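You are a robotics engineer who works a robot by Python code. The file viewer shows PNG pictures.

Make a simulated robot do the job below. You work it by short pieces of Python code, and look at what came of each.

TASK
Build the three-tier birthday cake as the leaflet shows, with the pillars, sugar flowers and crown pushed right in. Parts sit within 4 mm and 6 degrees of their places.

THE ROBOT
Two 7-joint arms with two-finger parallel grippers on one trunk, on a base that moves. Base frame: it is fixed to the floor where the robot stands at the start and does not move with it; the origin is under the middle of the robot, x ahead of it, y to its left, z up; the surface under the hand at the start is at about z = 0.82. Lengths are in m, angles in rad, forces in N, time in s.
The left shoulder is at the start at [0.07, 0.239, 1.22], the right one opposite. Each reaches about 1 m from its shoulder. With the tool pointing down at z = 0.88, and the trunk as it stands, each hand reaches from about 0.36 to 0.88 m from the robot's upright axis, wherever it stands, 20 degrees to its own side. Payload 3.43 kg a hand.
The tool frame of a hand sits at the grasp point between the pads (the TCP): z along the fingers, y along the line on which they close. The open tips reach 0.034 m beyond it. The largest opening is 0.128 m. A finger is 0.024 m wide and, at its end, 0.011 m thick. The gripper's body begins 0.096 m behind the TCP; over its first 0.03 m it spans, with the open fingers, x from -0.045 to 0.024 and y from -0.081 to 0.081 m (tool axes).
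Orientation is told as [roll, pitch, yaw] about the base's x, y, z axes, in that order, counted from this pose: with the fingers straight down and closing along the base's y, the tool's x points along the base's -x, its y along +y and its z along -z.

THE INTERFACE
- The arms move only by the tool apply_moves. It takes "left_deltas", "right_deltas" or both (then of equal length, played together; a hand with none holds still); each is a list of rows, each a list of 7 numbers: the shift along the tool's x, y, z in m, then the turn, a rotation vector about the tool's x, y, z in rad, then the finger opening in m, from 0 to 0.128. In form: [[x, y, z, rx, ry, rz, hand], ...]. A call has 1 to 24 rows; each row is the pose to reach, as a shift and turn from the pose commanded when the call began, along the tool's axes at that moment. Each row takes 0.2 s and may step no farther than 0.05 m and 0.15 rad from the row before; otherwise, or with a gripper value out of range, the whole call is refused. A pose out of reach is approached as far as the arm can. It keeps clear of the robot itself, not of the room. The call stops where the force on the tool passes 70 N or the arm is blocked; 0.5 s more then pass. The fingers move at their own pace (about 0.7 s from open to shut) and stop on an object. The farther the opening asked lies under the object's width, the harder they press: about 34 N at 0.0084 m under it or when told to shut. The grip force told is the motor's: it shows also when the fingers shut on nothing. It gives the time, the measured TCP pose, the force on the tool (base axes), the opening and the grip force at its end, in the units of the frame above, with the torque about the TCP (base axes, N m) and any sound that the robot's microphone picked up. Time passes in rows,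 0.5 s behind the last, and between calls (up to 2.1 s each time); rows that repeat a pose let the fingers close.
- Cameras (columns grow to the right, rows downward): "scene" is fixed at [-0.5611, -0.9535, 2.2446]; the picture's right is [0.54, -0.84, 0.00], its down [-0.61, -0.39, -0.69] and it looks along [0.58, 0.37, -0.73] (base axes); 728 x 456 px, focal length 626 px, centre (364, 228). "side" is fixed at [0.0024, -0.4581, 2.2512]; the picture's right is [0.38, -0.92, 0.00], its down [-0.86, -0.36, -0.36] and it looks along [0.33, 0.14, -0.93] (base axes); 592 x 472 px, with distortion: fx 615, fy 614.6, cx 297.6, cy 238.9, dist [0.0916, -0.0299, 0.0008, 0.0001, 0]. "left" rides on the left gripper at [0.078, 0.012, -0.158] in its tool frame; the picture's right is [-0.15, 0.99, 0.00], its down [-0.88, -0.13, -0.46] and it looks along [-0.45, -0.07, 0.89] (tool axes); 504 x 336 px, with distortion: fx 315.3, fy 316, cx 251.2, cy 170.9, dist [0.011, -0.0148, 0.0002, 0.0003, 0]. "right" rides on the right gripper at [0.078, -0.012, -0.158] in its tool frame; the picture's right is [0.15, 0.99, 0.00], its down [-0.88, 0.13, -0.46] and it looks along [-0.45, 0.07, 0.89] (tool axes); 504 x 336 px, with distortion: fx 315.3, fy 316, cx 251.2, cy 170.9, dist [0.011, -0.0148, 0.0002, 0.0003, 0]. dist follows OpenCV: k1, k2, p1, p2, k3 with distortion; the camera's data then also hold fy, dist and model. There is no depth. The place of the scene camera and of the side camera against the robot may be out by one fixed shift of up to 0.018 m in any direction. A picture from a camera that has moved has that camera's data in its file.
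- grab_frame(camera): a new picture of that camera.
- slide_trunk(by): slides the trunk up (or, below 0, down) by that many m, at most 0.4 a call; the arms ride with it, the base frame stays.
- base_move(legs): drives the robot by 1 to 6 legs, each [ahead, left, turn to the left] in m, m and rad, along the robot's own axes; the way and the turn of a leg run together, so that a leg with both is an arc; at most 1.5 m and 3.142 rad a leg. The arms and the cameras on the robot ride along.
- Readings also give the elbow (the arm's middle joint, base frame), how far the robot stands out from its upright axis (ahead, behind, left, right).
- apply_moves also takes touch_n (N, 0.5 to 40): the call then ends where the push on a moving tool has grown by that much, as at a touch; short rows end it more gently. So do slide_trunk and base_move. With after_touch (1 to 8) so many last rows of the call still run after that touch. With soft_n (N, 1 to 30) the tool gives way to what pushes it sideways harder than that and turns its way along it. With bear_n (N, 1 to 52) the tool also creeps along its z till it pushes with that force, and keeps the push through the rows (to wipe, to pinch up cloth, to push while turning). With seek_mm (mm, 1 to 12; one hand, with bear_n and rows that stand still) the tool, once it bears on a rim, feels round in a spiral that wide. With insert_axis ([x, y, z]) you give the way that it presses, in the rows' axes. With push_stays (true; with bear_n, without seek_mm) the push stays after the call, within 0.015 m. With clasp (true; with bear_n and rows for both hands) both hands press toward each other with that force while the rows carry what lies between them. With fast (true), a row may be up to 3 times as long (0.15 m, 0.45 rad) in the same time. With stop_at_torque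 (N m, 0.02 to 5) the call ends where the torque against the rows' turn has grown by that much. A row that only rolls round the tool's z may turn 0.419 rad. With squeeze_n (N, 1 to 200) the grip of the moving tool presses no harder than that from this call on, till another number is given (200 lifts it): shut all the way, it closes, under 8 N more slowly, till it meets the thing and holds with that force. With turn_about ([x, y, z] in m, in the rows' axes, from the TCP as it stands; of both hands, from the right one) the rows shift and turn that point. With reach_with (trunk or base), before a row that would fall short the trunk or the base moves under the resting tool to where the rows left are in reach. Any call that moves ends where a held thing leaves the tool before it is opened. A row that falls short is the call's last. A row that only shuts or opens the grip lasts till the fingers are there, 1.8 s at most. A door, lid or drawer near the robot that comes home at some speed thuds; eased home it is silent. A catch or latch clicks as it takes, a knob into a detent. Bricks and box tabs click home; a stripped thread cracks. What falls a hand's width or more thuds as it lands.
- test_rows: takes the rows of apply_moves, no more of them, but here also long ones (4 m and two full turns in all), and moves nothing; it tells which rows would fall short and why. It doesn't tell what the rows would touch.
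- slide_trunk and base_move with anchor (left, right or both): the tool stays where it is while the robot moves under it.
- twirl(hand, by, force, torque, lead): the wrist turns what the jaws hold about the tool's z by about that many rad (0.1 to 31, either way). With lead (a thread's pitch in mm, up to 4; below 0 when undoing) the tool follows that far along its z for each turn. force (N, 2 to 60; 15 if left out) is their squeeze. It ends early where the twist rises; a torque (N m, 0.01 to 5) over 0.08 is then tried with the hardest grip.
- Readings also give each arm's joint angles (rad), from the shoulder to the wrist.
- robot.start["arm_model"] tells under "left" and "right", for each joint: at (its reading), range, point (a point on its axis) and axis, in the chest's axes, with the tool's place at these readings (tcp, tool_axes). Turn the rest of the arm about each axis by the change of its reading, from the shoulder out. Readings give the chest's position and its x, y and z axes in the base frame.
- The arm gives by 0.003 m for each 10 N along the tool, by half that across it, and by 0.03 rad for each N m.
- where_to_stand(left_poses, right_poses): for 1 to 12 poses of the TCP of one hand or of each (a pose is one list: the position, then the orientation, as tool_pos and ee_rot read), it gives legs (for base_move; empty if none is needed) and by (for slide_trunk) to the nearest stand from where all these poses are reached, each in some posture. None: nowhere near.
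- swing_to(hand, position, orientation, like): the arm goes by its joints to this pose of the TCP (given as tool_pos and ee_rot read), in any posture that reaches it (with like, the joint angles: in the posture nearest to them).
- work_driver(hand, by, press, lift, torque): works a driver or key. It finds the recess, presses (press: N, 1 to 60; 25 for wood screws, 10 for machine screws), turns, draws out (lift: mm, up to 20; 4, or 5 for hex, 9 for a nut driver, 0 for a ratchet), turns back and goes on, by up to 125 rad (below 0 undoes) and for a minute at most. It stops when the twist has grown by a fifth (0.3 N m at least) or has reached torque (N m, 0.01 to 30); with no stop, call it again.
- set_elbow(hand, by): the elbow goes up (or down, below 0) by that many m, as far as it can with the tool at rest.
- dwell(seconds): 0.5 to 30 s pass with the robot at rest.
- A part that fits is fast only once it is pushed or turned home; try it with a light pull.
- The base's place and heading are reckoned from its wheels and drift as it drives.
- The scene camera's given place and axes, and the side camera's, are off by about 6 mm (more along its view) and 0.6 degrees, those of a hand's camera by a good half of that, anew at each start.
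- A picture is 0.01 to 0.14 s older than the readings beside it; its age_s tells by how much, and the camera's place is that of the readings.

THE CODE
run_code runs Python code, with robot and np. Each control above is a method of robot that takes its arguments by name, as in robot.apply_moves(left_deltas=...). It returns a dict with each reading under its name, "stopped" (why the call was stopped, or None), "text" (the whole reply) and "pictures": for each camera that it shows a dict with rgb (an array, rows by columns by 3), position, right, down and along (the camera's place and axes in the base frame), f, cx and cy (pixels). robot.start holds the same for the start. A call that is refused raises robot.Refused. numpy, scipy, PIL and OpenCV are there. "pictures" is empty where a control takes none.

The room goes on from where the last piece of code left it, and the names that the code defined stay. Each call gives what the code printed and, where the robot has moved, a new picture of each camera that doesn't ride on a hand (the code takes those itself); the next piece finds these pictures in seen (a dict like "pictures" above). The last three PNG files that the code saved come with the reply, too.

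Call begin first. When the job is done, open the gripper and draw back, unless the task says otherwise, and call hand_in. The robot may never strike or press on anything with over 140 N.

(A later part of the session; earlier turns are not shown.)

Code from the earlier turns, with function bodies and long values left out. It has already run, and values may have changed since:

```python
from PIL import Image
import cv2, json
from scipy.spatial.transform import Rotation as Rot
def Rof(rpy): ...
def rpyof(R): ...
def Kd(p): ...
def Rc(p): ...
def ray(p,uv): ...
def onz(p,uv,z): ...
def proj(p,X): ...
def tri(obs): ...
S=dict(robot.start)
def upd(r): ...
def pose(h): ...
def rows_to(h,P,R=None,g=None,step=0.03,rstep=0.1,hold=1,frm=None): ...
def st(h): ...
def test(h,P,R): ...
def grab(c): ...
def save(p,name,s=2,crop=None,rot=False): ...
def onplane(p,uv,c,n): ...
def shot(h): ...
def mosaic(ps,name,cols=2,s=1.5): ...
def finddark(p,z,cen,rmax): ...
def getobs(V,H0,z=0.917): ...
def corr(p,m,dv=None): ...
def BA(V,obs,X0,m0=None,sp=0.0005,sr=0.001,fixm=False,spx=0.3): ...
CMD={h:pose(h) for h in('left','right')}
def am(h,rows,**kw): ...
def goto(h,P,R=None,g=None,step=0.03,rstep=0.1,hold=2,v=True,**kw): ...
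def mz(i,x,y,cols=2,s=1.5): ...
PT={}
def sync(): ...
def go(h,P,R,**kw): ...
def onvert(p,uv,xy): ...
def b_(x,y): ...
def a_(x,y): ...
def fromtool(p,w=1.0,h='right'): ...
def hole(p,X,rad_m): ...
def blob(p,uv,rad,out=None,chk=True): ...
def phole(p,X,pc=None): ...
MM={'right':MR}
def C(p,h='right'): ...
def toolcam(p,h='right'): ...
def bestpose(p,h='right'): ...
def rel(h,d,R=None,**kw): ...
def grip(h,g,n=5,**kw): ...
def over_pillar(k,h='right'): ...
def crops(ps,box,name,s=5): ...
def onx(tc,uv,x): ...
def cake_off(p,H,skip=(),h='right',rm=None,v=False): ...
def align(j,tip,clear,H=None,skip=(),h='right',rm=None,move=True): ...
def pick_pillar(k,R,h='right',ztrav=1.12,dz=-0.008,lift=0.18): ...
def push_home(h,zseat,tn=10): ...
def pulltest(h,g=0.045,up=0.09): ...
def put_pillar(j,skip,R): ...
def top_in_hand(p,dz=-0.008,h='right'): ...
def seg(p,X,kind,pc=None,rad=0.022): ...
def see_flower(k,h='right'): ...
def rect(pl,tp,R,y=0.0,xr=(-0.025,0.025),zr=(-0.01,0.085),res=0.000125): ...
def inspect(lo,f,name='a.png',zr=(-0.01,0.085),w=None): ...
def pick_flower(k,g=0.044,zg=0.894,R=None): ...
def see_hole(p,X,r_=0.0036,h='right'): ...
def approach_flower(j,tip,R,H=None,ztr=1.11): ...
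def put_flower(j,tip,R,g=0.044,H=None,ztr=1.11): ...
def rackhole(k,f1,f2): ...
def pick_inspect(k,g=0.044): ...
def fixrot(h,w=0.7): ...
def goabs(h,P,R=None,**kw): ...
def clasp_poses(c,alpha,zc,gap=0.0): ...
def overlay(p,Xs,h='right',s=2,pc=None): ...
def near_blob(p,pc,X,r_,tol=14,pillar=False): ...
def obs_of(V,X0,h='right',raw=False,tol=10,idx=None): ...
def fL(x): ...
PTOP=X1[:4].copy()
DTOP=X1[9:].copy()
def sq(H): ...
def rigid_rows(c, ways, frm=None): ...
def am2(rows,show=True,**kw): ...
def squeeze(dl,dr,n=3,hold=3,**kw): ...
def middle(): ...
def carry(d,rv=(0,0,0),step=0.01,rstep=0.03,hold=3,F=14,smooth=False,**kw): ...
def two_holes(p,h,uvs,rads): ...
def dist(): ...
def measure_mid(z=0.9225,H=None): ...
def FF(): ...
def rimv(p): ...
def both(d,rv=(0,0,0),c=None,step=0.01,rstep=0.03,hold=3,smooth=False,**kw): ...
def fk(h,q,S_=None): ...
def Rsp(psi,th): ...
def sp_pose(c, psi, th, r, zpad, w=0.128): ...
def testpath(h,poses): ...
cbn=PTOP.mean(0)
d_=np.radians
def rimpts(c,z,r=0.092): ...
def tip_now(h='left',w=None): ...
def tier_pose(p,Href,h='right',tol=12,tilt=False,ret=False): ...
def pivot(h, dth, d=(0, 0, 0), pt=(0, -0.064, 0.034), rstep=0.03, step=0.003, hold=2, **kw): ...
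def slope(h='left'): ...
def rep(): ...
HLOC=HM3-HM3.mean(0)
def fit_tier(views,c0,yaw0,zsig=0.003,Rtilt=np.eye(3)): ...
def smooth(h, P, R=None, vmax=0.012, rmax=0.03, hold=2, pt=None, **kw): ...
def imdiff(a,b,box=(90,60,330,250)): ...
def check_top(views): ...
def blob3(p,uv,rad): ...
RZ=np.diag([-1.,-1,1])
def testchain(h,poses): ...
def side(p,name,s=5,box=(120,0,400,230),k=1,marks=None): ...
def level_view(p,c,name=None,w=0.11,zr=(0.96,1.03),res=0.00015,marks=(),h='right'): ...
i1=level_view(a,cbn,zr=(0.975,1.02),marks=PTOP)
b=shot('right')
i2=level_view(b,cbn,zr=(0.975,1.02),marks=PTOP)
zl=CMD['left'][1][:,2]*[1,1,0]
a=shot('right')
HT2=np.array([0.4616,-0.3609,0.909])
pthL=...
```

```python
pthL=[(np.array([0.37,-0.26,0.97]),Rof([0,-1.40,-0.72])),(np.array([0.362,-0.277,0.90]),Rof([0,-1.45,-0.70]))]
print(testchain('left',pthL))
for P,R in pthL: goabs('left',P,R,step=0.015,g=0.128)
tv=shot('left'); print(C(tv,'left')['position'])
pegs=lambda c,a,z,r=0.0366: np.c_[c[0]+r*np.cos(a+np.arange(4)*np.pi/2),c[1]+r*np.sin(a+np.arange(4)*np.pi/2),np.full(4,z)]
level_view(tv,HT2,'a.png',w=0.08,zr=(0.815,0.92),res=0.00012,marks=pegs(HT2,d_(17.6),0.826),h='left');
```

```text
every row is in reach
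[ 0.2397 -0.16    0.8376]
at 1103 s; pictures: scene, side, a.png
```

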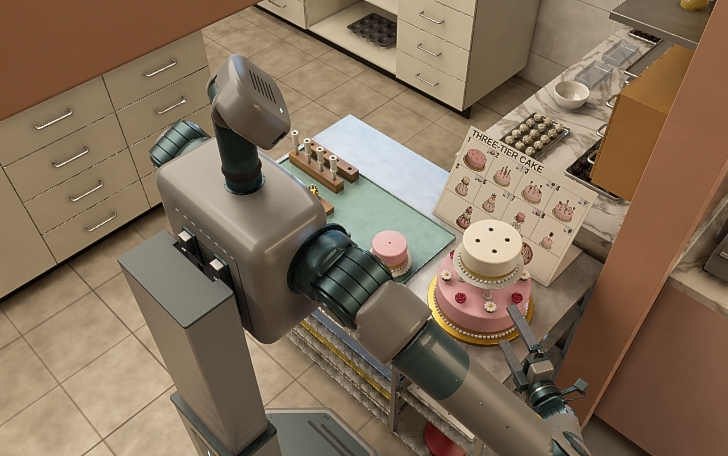

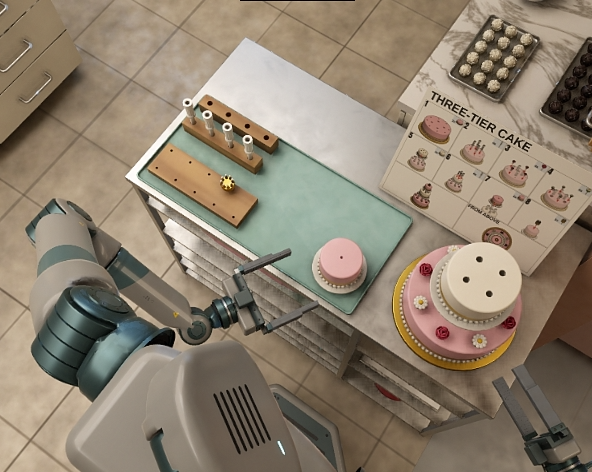

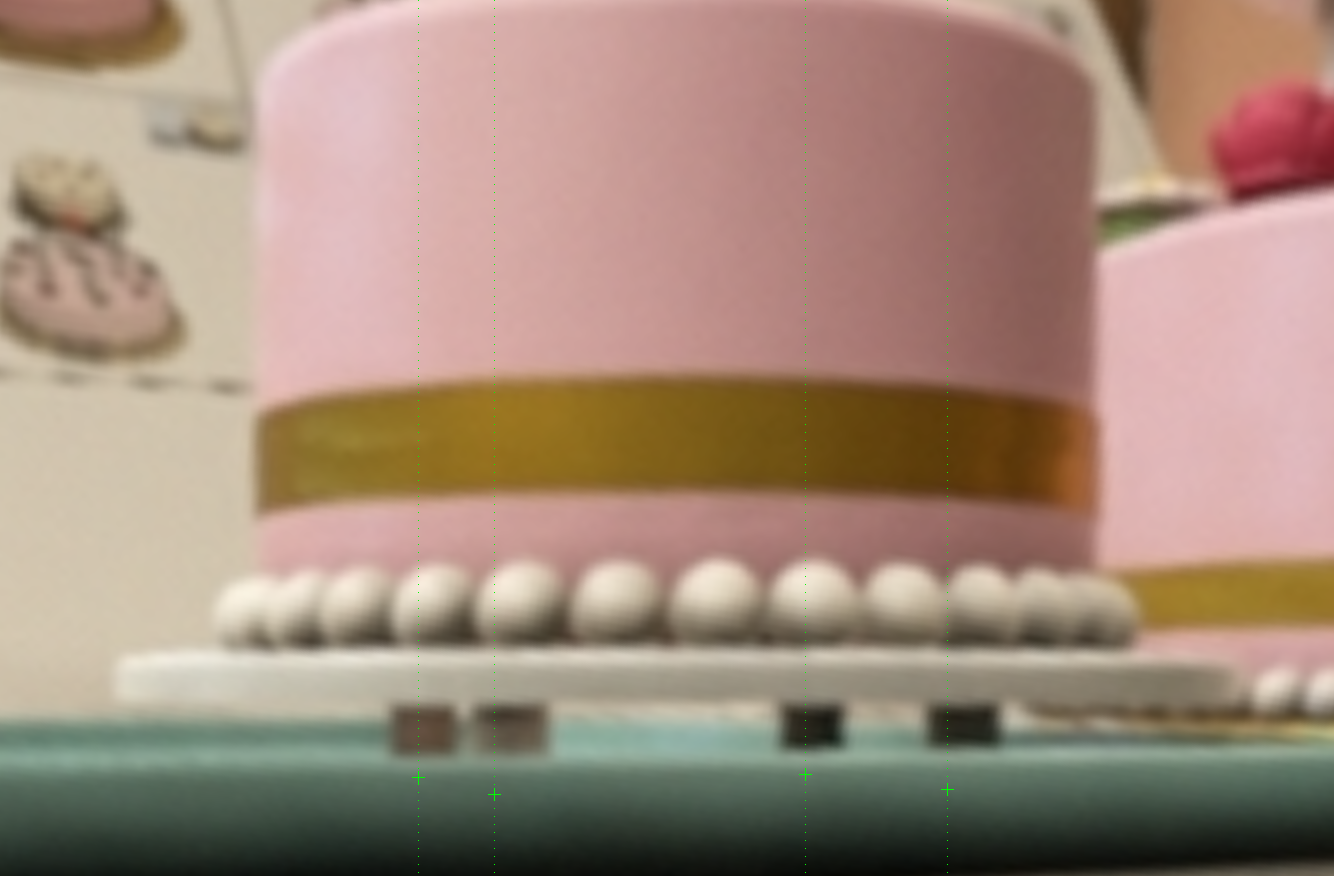

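```python
RS=Rof([0,0,-1.0])
pthL=[(np.array([0.40,-0.28,0.99]),Rof([0,-1.3,-0.8])),(np.array([0.50,-0.30,1.08]),Rof([0,-0.7,-0.95])),(np.array([0.54,-0.36,1.18]),RS),(np.array([0.50,-0.50,1.27]),RS),(np.array([0.46,-0.63,1.27]),RS)]
print(testchain('left',pthL))
for P,R in pthL: goabs('left',P,R)
HMID=np.r_[cbn[:2],1.0795]+HLOC@Rot.from_euler('z',d_(32.66-55.0)).as_matrix().T
ML=[shot('left')]
for P,R in[([0.48,-0.63,1.19],RS),([0.45,-0.66,1.20],Rof([0,0,0.0])),([0.49,-0.64,1.21],Rof([0,0,-2.0]))]:
    goabs('left',P,R,hold=3); ML.append(shot('left'))
mosaic([overlay(p,np.r_[HMID,DTOP],'left',1.5) for p in ML],'m.png',2,1)
ob=[]
for i,p in enumerate(ML):
    pc=C(p,'left')
    for j in range(4):
        uv=near_blob(p,pc,HMID[j],0.007,8)
        if uv is not None: ob.append((i,j,uv))
m,dv,X,rms,_=BA([fromtool(p,0.5,'left') for p in ML],ob,HMID,m0=MM['left'],fixm=True); print(len(ob),rms,dv,X,(X-HMID)*1000,sq(X),[np.linalg.norm(X[i]-X[(i+1)%4]) for i in range(4)])
```

```text
every row is in reach
16 0.05228446465830214 [[ 0.0001 -0.0001  0.     -0.0002 -0.0002 -0.0001]
 [ 0.0001 -0.0002  0.0001 -0.0003 -0.0001  0.0001]
 [-0.0004  0.0005 -0.0002  0.0005  0.0005  0.0002]
 [ 0.0001 -0.0001  0.0001 -0.0001 -0.0002  0.    ]] [[ 0.458  -0.615   1.0767]
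 [ 0.509  -0.6265  1.0764]
 [ 0.4986 -0.6761  1.0764]
 [ 0.4477 -0.6647  1.0766]] [[ 0.2577 -0.4427 -2.8216]
 [ 0.4569 -0.4186 -3.1069]
 [ 0.5631 -0.7139 -3.1195]
 [ 0.6227 -0.6136 -2.9448]] (array([ 0.4783, -0.6456,  1.0765]), np.float64(32.80793653691351), np.float64(0.03638614341352309)) [np.float64(0.05226871225765723), np.float64(0.0506646959719259), np.float64(0.052211914379091666), np.float64(0.05066871742529167)]
at 1124 s; pictures: scene, side, m.png
```

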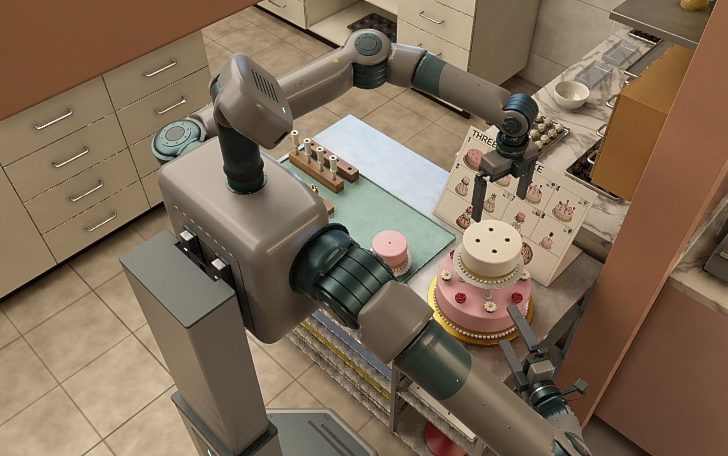

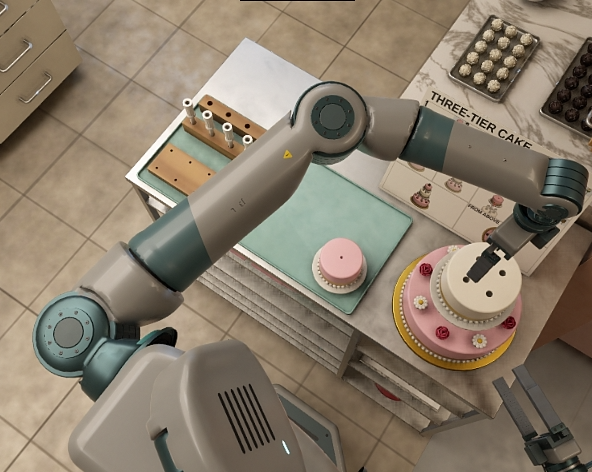

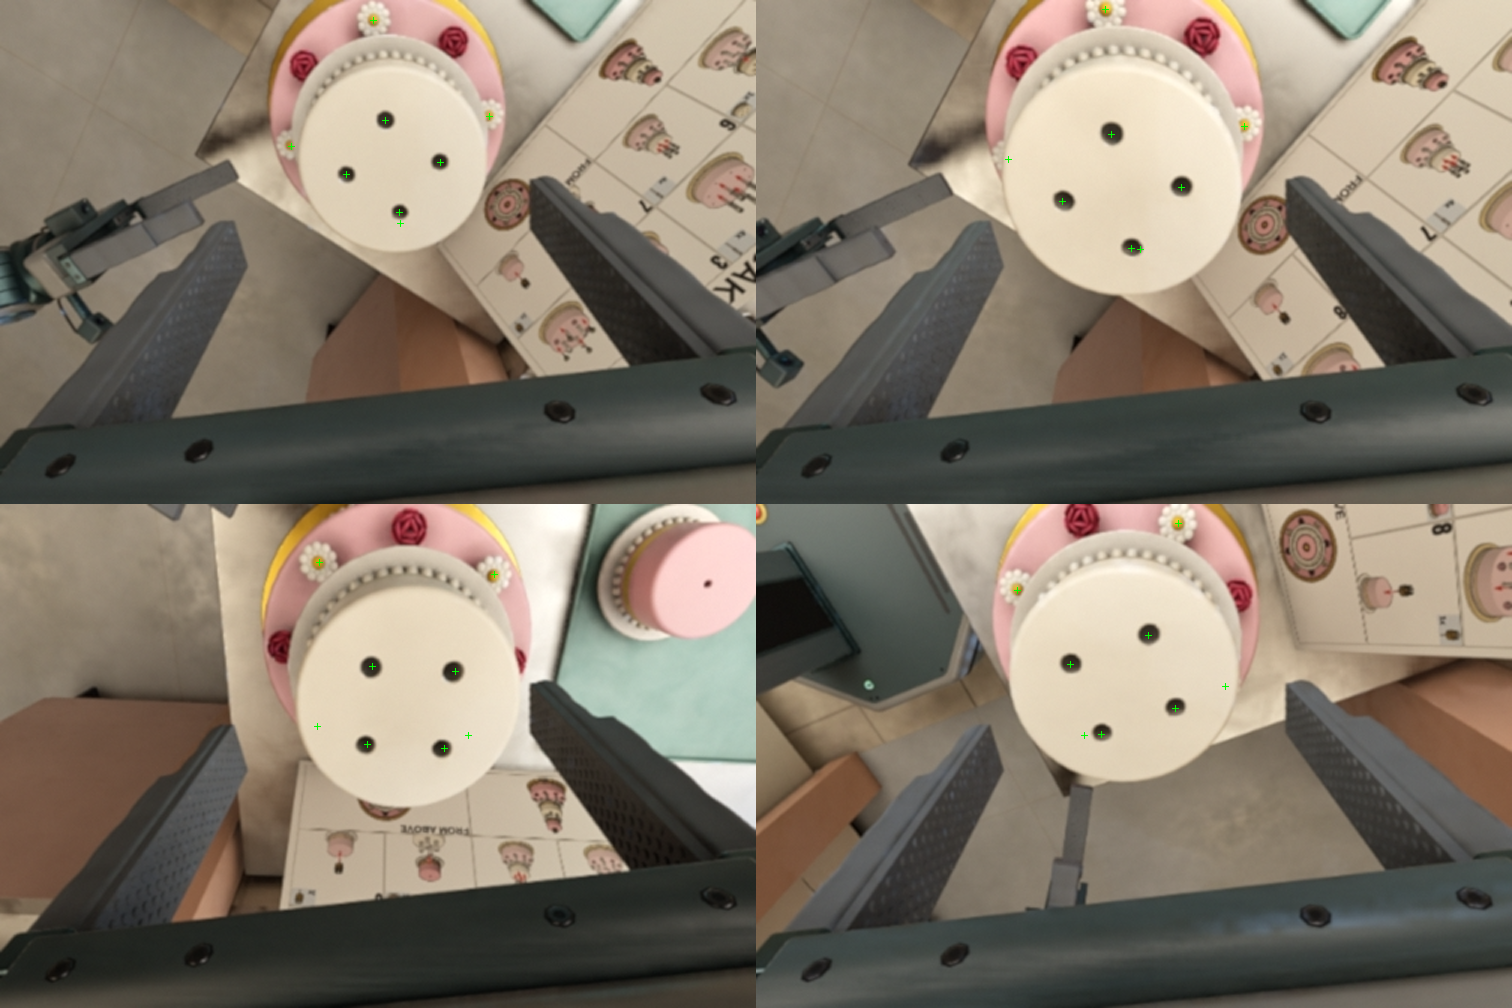

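```python
import inspect as _insp
print(X)
HMID2=np.array(X).copy()
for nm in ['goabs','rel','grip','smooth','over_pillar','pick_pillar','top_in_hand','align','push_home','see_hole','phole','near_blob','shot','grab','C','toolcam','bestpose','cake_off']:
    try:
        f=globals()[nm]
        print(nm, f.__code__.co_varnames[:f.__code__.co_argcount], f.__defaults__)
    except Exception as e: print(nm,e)
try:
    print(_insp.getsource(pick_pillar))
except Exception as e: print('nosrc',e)
print(pose('left')); print(pose('right'))
pl=grab('left'); pr=grab('right'); ps=grab('scene'); pd=grab('side')
save(pl,'l.png',2); save(pr,'r.png',2); save(pd,'side.png',2)
```

```text
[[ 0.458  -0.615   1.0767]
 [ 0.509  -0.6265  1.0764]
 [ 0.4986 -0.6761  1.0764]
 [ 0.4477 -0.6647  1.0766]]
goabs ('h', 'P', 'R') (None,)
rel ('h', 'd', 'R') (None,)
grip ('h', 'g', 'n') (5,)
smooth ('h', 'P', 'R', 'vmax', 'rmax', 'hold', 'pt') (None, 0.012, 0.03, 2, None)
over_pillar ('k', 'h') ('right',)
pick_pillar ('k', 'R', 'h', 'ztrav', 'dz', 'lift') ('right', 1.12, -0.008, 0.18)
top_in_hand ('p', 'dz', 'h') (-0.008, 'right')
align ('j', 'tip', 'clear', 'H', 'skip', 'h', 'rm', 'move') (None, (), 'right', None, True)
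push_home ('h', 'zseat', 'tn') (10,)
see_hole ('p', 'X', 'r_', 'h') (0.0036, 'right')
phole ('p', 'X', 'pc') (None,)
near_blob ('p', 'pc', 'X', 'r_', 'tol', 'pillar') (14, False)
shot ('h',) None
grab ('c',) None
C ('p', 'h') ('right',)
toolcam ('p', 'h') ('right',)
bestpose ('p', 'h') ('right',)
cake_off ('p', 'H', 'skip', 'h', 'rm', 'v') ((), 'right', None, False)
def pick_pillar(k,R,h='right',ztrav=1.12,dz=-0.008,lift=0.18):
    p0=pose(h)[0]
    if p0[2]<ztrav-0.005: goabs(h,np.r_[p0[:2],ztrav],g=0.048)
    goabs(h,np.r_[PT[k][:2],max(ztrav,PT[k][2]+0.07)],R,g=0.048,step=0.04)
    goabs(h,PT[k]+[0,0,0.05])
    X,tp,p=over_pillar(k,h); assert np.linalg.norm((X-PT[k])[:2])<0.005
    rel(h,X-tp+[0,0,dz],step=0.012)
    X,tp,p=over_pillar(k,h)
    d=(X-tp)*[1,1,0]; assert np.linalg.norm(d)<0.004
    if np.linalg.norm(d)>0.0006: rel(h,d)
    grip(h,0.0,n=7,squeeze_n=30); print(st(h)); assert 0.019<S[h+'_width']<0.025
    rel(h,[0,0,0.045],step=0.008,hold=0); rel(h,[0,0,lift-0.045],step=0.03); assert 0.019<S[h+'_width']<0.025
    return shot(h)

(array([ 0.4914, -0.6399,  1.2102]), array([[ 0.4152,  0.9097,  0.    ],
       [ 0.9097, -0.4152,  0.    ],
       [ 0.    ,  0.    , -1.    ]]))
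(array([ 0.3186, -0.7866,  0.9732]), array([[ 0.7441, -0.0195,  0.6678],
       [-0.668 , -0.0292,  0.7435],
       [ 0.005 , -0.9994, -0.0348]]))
at 1124 s; pictures: l.png, r.png, side.png
```

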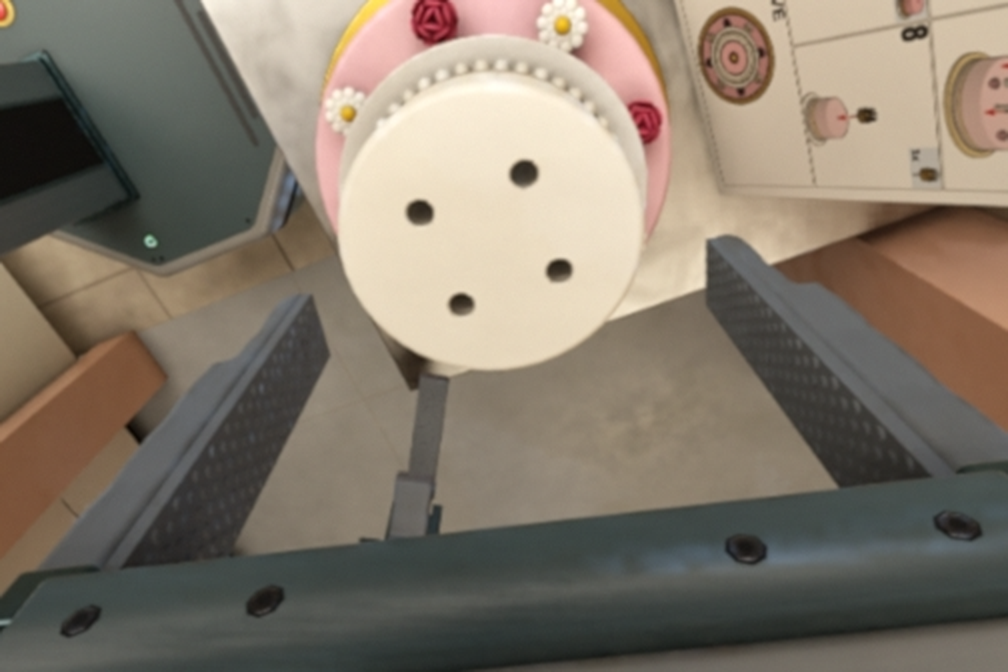

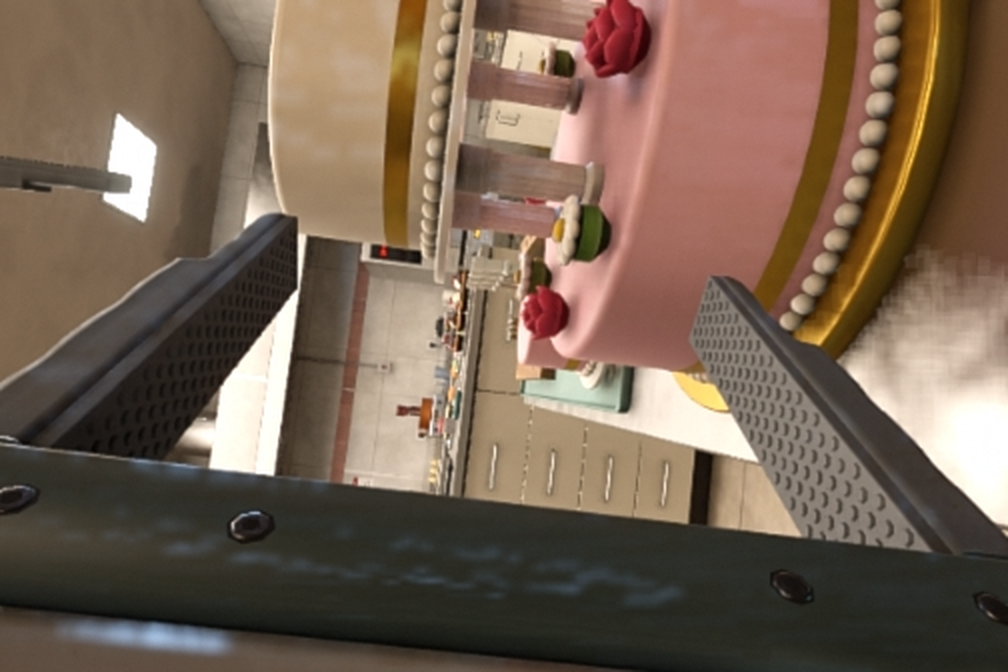

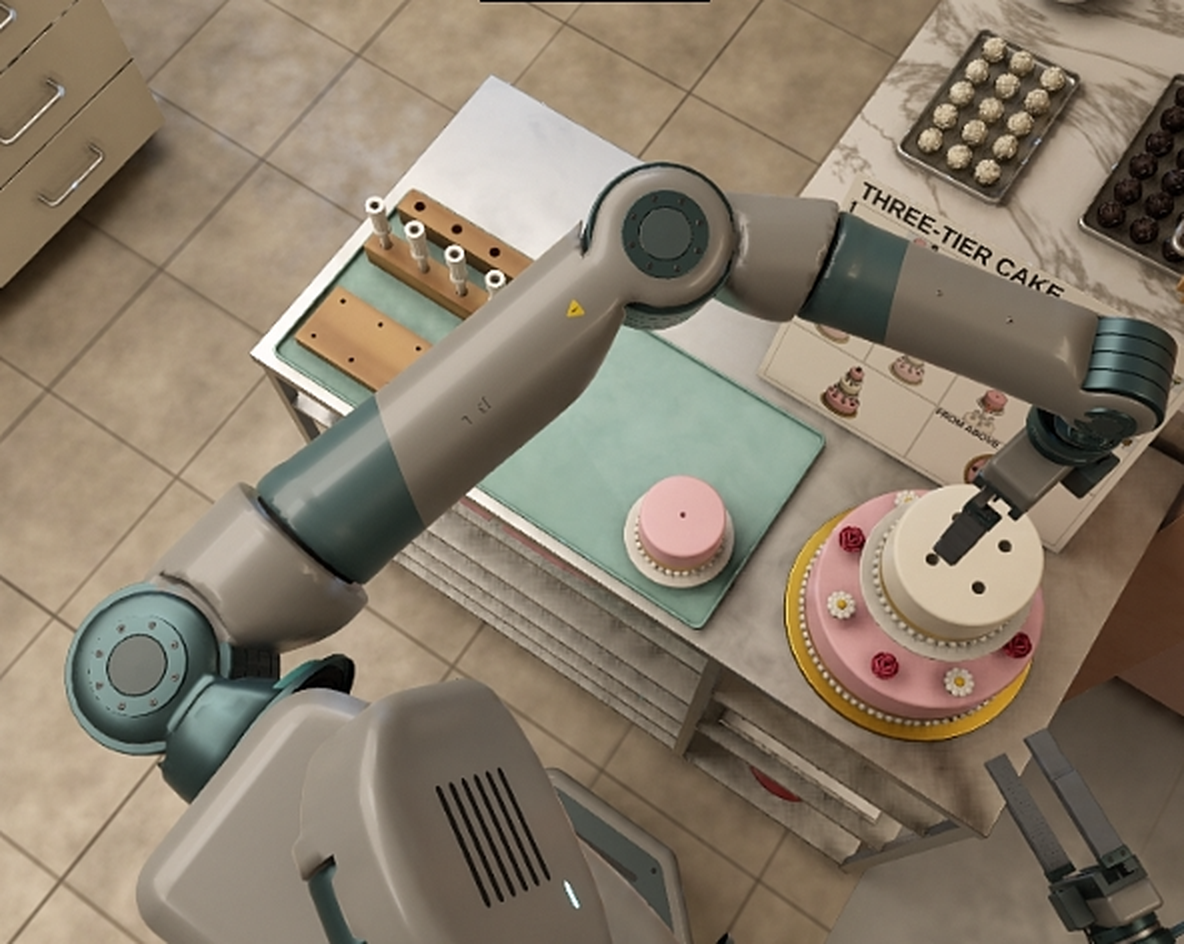

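```python
print({k:v for k,v in PT.items() if k[0] in 'sc'})
RS=Rof([0,0,-1.0])
print(testchain('left',[(np.array(P),RS) for P in [(0.49,-0.64,1.27),(0.50,-0.5,1.27),(0.54,-0.36,1.22),(0.636,-0.048,1.13),(0.636,-0.048,0.948),(0.672,0.128,1.13),(0.672,0.128,0.948)]]))
print(testchain('left',[(np.array(P),RS) for P in [(0.49,-0.64,1.27),(0.4986,-0.676,1.27),(0.4986,-0.676,1.12),(0.4477,-0.6647,1.27),(0.4477,-0.6647,1.12)]]))
```

```text
{'s0': array([ 0.635 , -0.051 ,  0.9559]), 's1': array([0.6469, 0.0073, 0.9563]), 's2': array([0.6587, 0.066 , 0.9566]), 's3': array([0.6706, 0.125 , 0.9564]), 'cr': array([ 0.5455, -0.0295,  0.8818]), 'sb0': array([ 0.6327, -0.0516,  0.8679])}
every row is in reach
every row is in reach
at 1124 s; pictures: scene, side
```

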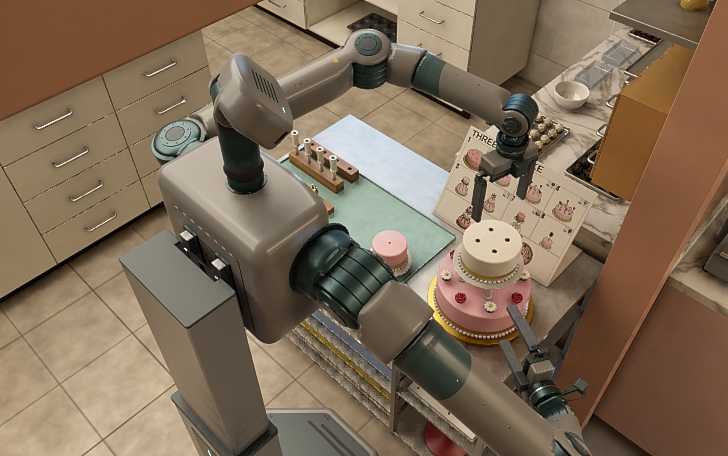

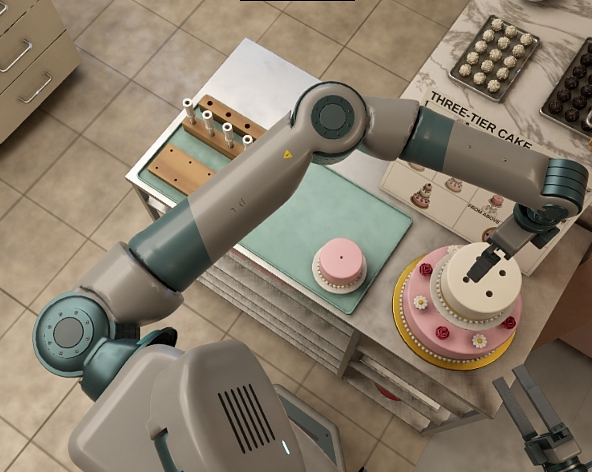

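```python
HMID=HMID2.copy(); HMID[:,2]=1.0775
ROBS=Rsp(d_(48),d_(8))@RZ if not callable(RZ) else None
print(type(d_), RZ)
print(testchain('right',[(np.array([0.315,-0.795,1.11]),ROBS)]))
goabs('right',np.array([0.315,-0.795,1.11]),ROBS,step=0.025)
pr=shot('right')
goabs('left',np.array([0.49,-0.64,1.27]),RS,g=0.048,step=0.03)
pl=shot('left'); off,n=cake_off(pl,HMID,(),'left',0.007,True); print(off,n)
mosaic([overlay(pr,HMID,'right',1),overlay(pl,HMID,'left',1)],'a.png',2,1.5)
for k in ['s0','s1','s2','s3','cr']: PT[k]=PT[k]+[0.0015,0.0035,0]
goabs('left',np.array([0.50,-0.5,1.27]),step=0.04)
goabs('left',np.array([0.54,-0.36,1.22]),step=0.04)
goabs('left',np.r_[PT['s0'][:2],1.12],step=0.04)
goabs('left',PT['s0']+[0,0,0.05])
X,tp,p=over_pillar('s0','left')
Image.fromarray(overlay(p,[PT[k] for k in ['s0','s1','s2','s3','cr']],'left',2)).save('b.png')
```

```text
<class 'numpy.ufunc'> [[-1.  0.  0.]
 [ 0. -1.  0.]
 [ 0.  0.  1.]]
every row is in reach
0 [0.2 0.  0. ]
1 [0.1 0.3 0. ]
2 [0.2 0.3 0. ]
3 [0.3 0.4 0. ]
[0.0002 0.0003 0.    ] 4
s0 dia 0.012 seen [ 0.6368 -0.0478  0.9559] d mm [  1.4   0.1 -49.8]
at 1139 s; pictures: scene, side, a.png, b.png
```

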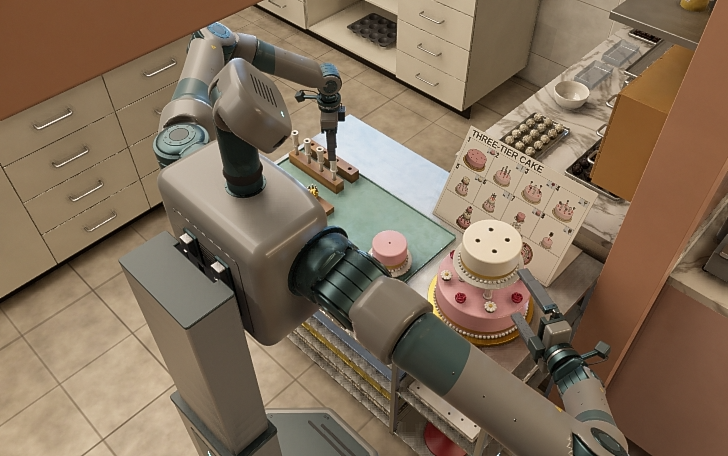

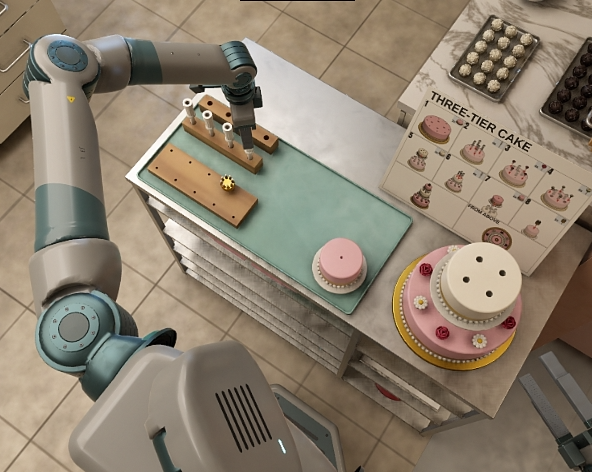

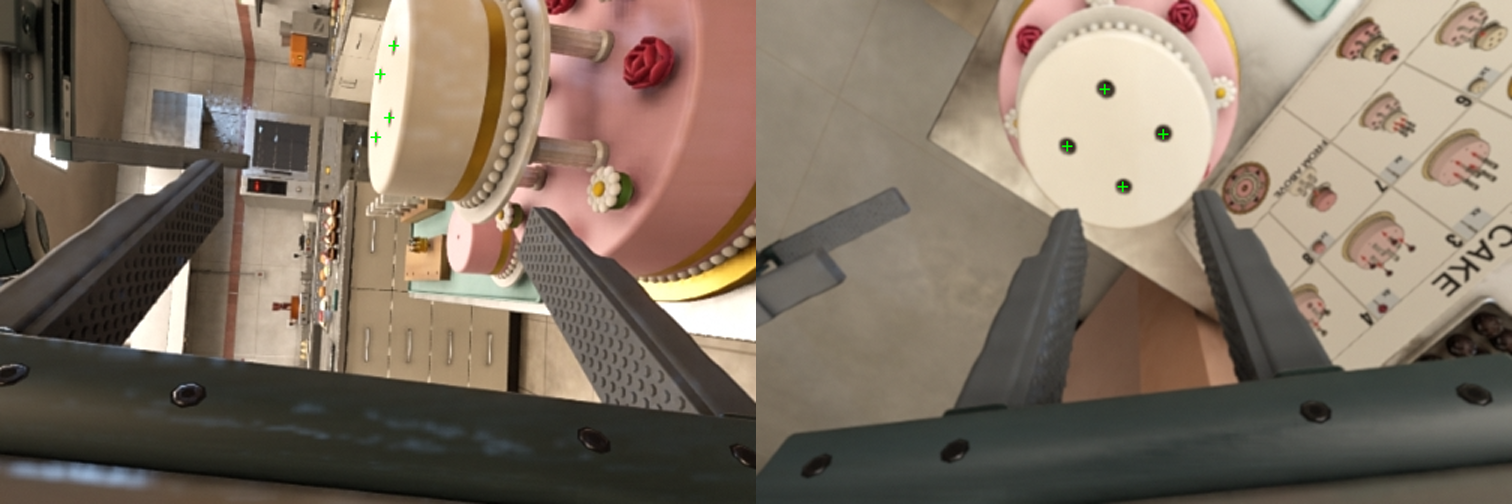

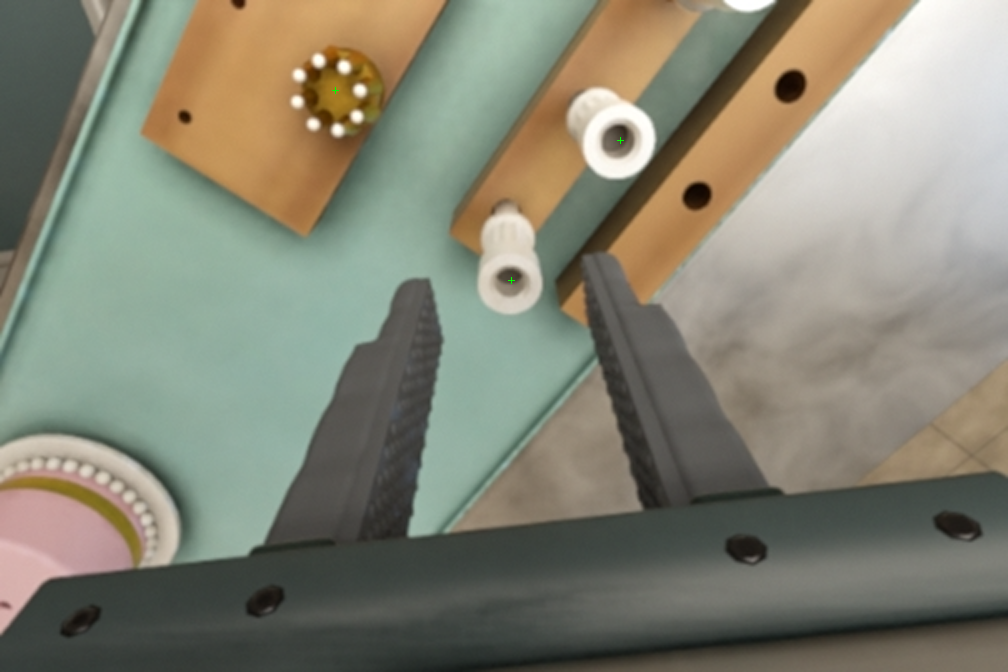

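```python
def pick_short(k):
    h='left'; dz=-0.008
    goabs(h,PT[k]+[0,0,0.05])
    X,tp,p=over_pillar(k,h); assert np.linalg.norm((X-PT[k])[:2])<0.005
    rel(h,X-tp+[0,0,dz],step=0.012)
    X,tp,p=over_pillar(k,h)
    d=(X-tp)*[1,1,0]; assert np.linalg.norm(d)<0.004
    if np.linalg.norm(d)>0.0006: rel(h,d)
    grip(h,0.0,n=7,squeeze_n=30); print(st(h)); assert 0.019<S[h+'_width']<0.025
    r=rel(h,[0,0,0.045],step=0.008,hold=0); assert not r['stopped']
    rel(h,[0,0,0.135],step=0.03); assert 0.019<S[h+'_width']<0.025
    p=shot(h); print('top in hand',top_in_hand(p,dz,h)); return p
p=pick_short('s0'); save(p,'a.png',2)
print(st('left'))
```

```text
s0 dia 0.0114 seen [ 0.636  -0.0473  0.9559] d mm [ -0.4   2.6 -51.2]
s0 dia 0.012 seen [ 0.6372 -0.0478  0.9559] d mm [0.4 0.8 8.6]
left p=[ 0.6366 -0.0475  0.9474] rpy=[ 0.001 -0.002 -1.001] F=[0.5, -0.7, 0.0] T=[0.0, -0.01, -0.01] w=0.022 gf=30.1 t=1144.6 stop=None
top in hand [-0.0003  0.0002 -0.008 ]
left p=[ 0.6365 -0.0477  1.1253] rpy=[ 0.001 -0.002 -1.001] F=[-0.6, -0.3, 0.3] T=[0.02, -0.02, -0.03] w=0.022 gf=29.6 t=1148.0 stop=None
at 1148 s; pictures: scene, side, a.png
```

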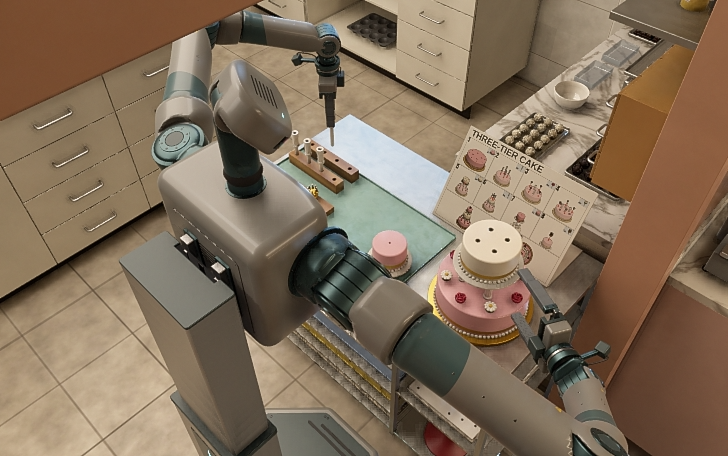

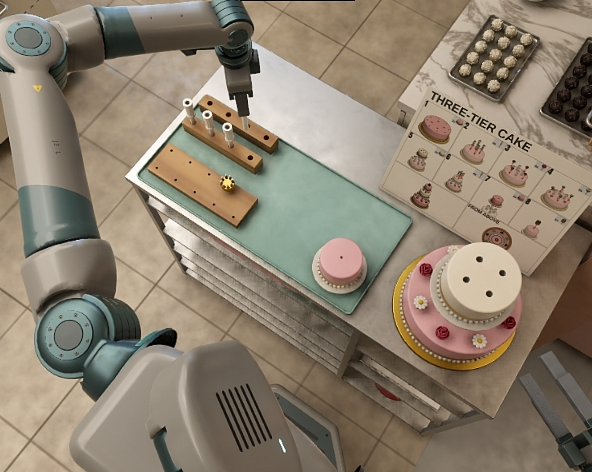

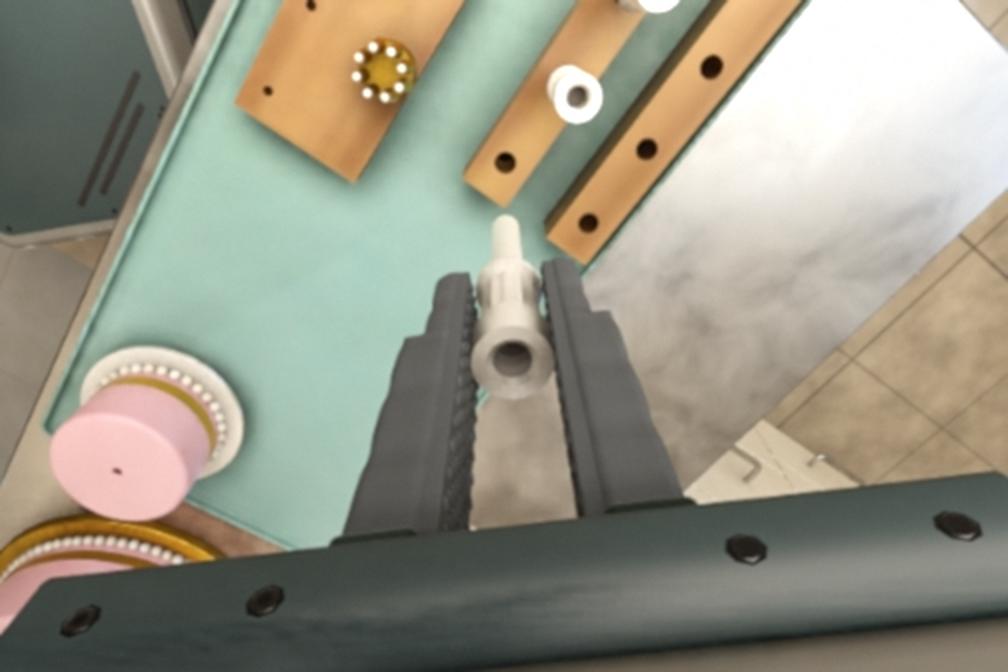

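```python
def carry_short(j):
    h='left'
    goabs(h,np.array([0.55,-0.33,1.22]),step=0.04)
    goabs(h,np.array([0.50,-0.5,1.27]),step=0.04)
    goabs(h,np.r_[HMID[j][:2],1.27],RS,step=0.03)
    goabs(h,HMID[j]+[0,0,0.122+0.02],step=0.015)
def rect2(lo,tp,R,hcam,xr=(-0.025,0.025),zr=(-0.01,0.16),res=0.00025,ax=0):
    # view rectified to a plane through the tool axis; ax=0: tool x-z plane, 1: tool y-z plane
    pc=C(lo,hcam); xs=np.arange(xr[0],xr[1],res); zs=np.arange(zr[0],zr[1],res); XX,ZZ=np.meshgrid(xs,zs)
    P=np.zeros((XX.size,3)); P[:,ax]=XX.ravel(); P[:,2]=ZZ.ravel(); uv=proj(pc,P@R.T+tp).reshape(XX.shape+(2,)).astype(np.float32)
    I=cv2.remap(lo['rgb'],uv[...,0],uv[...,1],cv2.INTER_CUBIC)
    return I,xs,zs
def look2(name='a.png',zr=(0.03,0.16),hw=0.006,res=0.0002,hole=None):
    pl=shot('left'); pr=shot('right'); tp,R=bestpose(pl,'left'); out=[]
    for p,hc,ax in((pr,'right',0),(pl,'left',1)):
        I,xs,zs=rect2(p,tp,R,hc,zr=zr,ax=ax,res=res); I=I.copy()
        for x in(-hw,0,hw): I[::6,np.abs(xs-x).argmin()]=(0,200,0)
        for z in np.arange(np.ceil(zr[0]*100)/100,zr[1],0.01): I[np.abs(zs-z).argmin(),:12]=(0,0,255)
        out.append(I)
    Image.fromarray(np.hstack(out)).save(name); return pl,pr
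carry_short(1)
pl,pr=look2()
off,n=cake_off(pl,HMID,(),'left',0.007,True); print(off,n, bestpose(pl,'left')[0]-HMID[1])
mosaic([overlay(pr,HMID,'right',1),overlay(pl,HMID,'left',1)],'b.png',2,1.5)
```

```text
0 [0.5 1.  0. ]
1 [-0.   2.2  0. ]
3 [0.6 1.2 0. ]
[0.0005 0.0012 0.    ] 3 [0.0007 0.001  0.1435]
at 1158 s; pictures: scene, side, a.png, b.png
```

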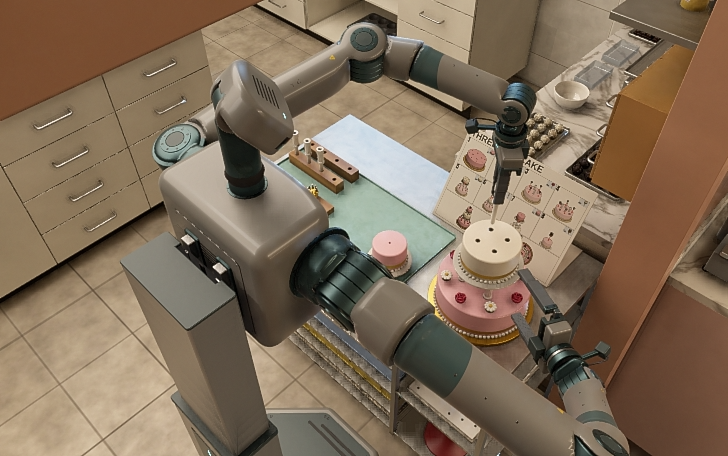

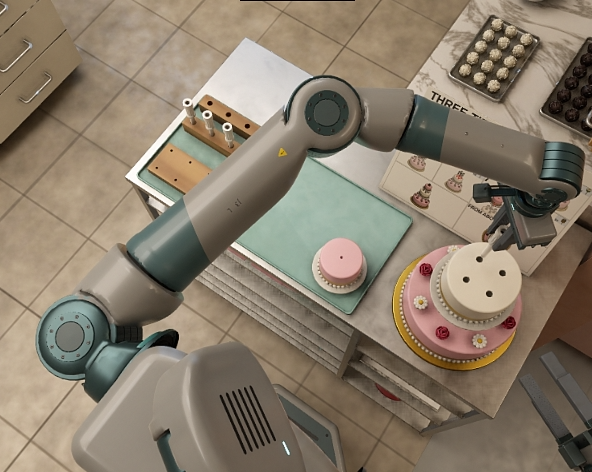

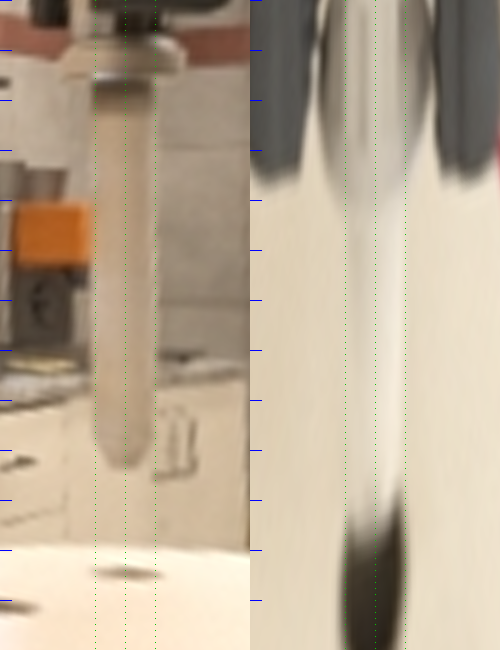

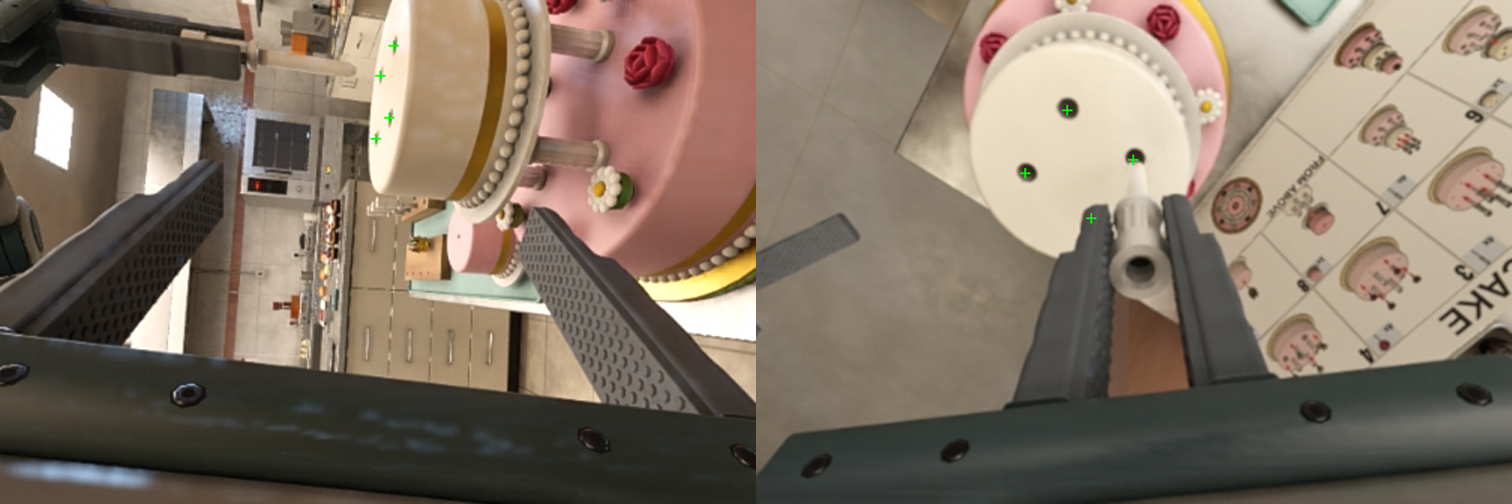

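```python
print(st('left'))
r=rel('left',[-0.0002,0.0002,-0.04],step=0.004,touch_n=3,hold=2); print(st('left'))
if not r['stopped']:
    r=rel('left',[0,0,-0.045],step=0.004,touch_n=3,hold=2); print(st('left'))
pl,pr=look2(zr=(0.0,0.10))
mosaic([overlay(pr,HMID,'right',1),overlay(pl,HMID,'left',1)],'b.png',2,1.5)
```

```text
left p=[ 0.5088 -0.6257  1.2209] rpy=[ 0.003 -0.002 -1.001] F=[0.5, 0.1, -0.6] T=[0.03, 0.03, 0.03] w=0.022 gf=30.0 t=1157.7 stop=None
left p=[ 0.5093 -0.6261  1.1807] rpy=[ 0.001 -0.002 -1.001] F=[0.5, 0.5, -0.2] T=[0.04, 0.0, 0.01] w=0.022 gf=29.3 t=1160.5 stop=None
left p=[ 0.5098 -0.6248  1.1372] rpy=[ 0.002 -0.004 -1.003] F=[0.1, -0.7, 0.0] T=[-0.02, 0.04, 0.04] w=0.022 gf=30.0 t=1163.5 stop=None
at 1164 s; pictures: scene, side, a.png, b.png
```

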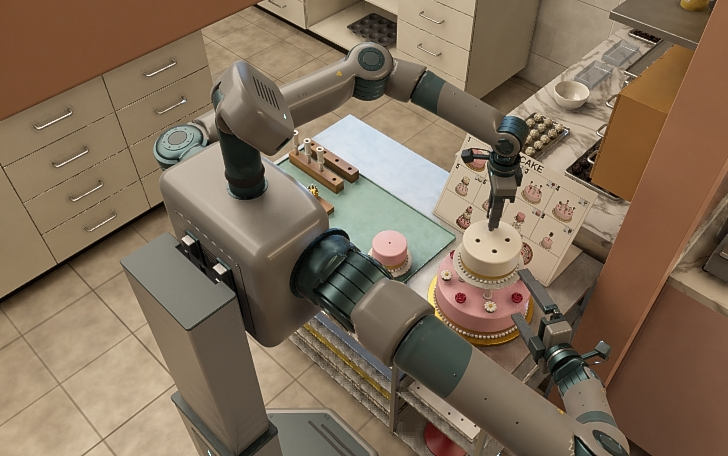

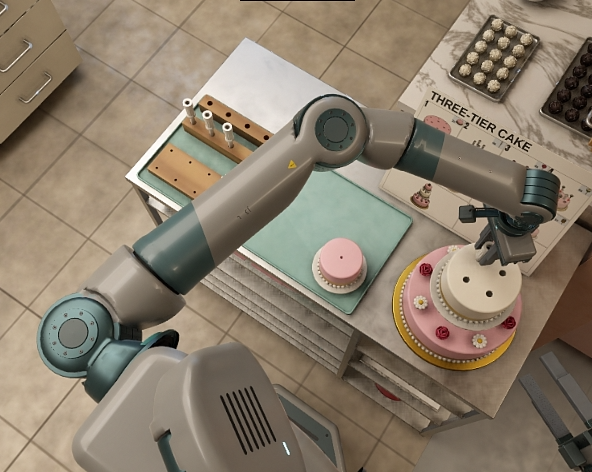

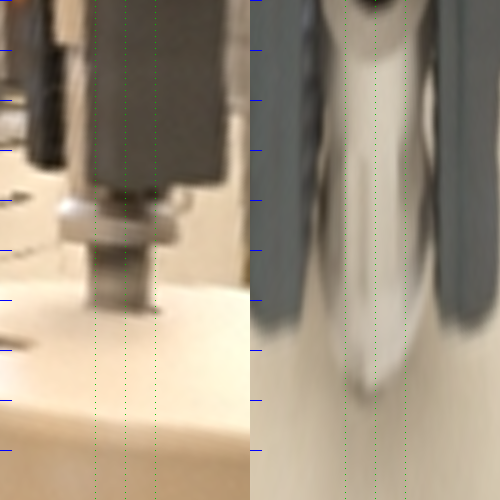

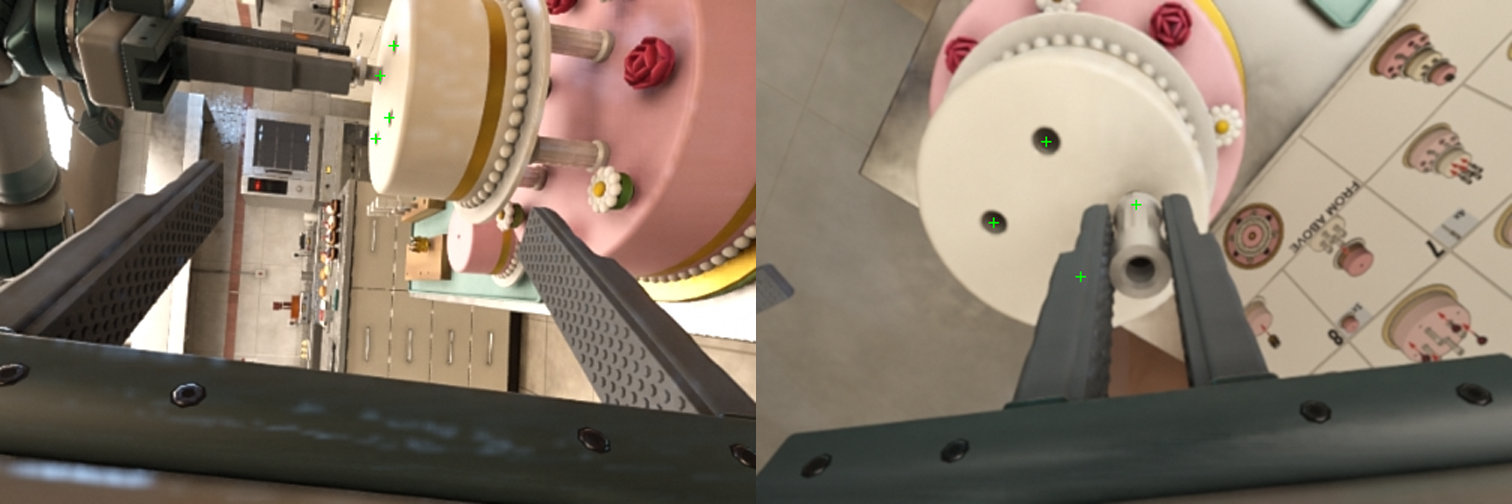

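```python
r=rel('left',[-0.0004,-0.0005,-0.018],step=0.0015,touch_n=5,hold=2); print(st('left'))
pl,pr=look2(zr=(0.0,0.10))
mosaic([overlay(pr,HMID,'right',1),overlay(pl,HMID,'left',1)],'b.png',2,1.5)
print(robot.dwell(seconds=0.6)['left_ft_force'])
```

```text
>> heard: snap | stopped in row 13 (left hand): the force on the tool changed by as much as was asked; the commanded pose now lies on the row's line, as far along as the tool got
left p=[ 0.5096 -0.6256  1.1232] rpy=[ 0.004 -0.003 -1.002] F=[-1.8, 2.8, 0.2] T=[0.08, -0.02, 0.02] w=0.022 gf=30.3 t=1166.6 stop=stopped in row 13 (left hand): the force on the tool changed by as much as was asked; the commanded pose now lies on the row's line, as far along as the tool got
[-1.0, 1.6, 0.8]
at 1167 s; pictures: scene, side, a.png, b.png
```

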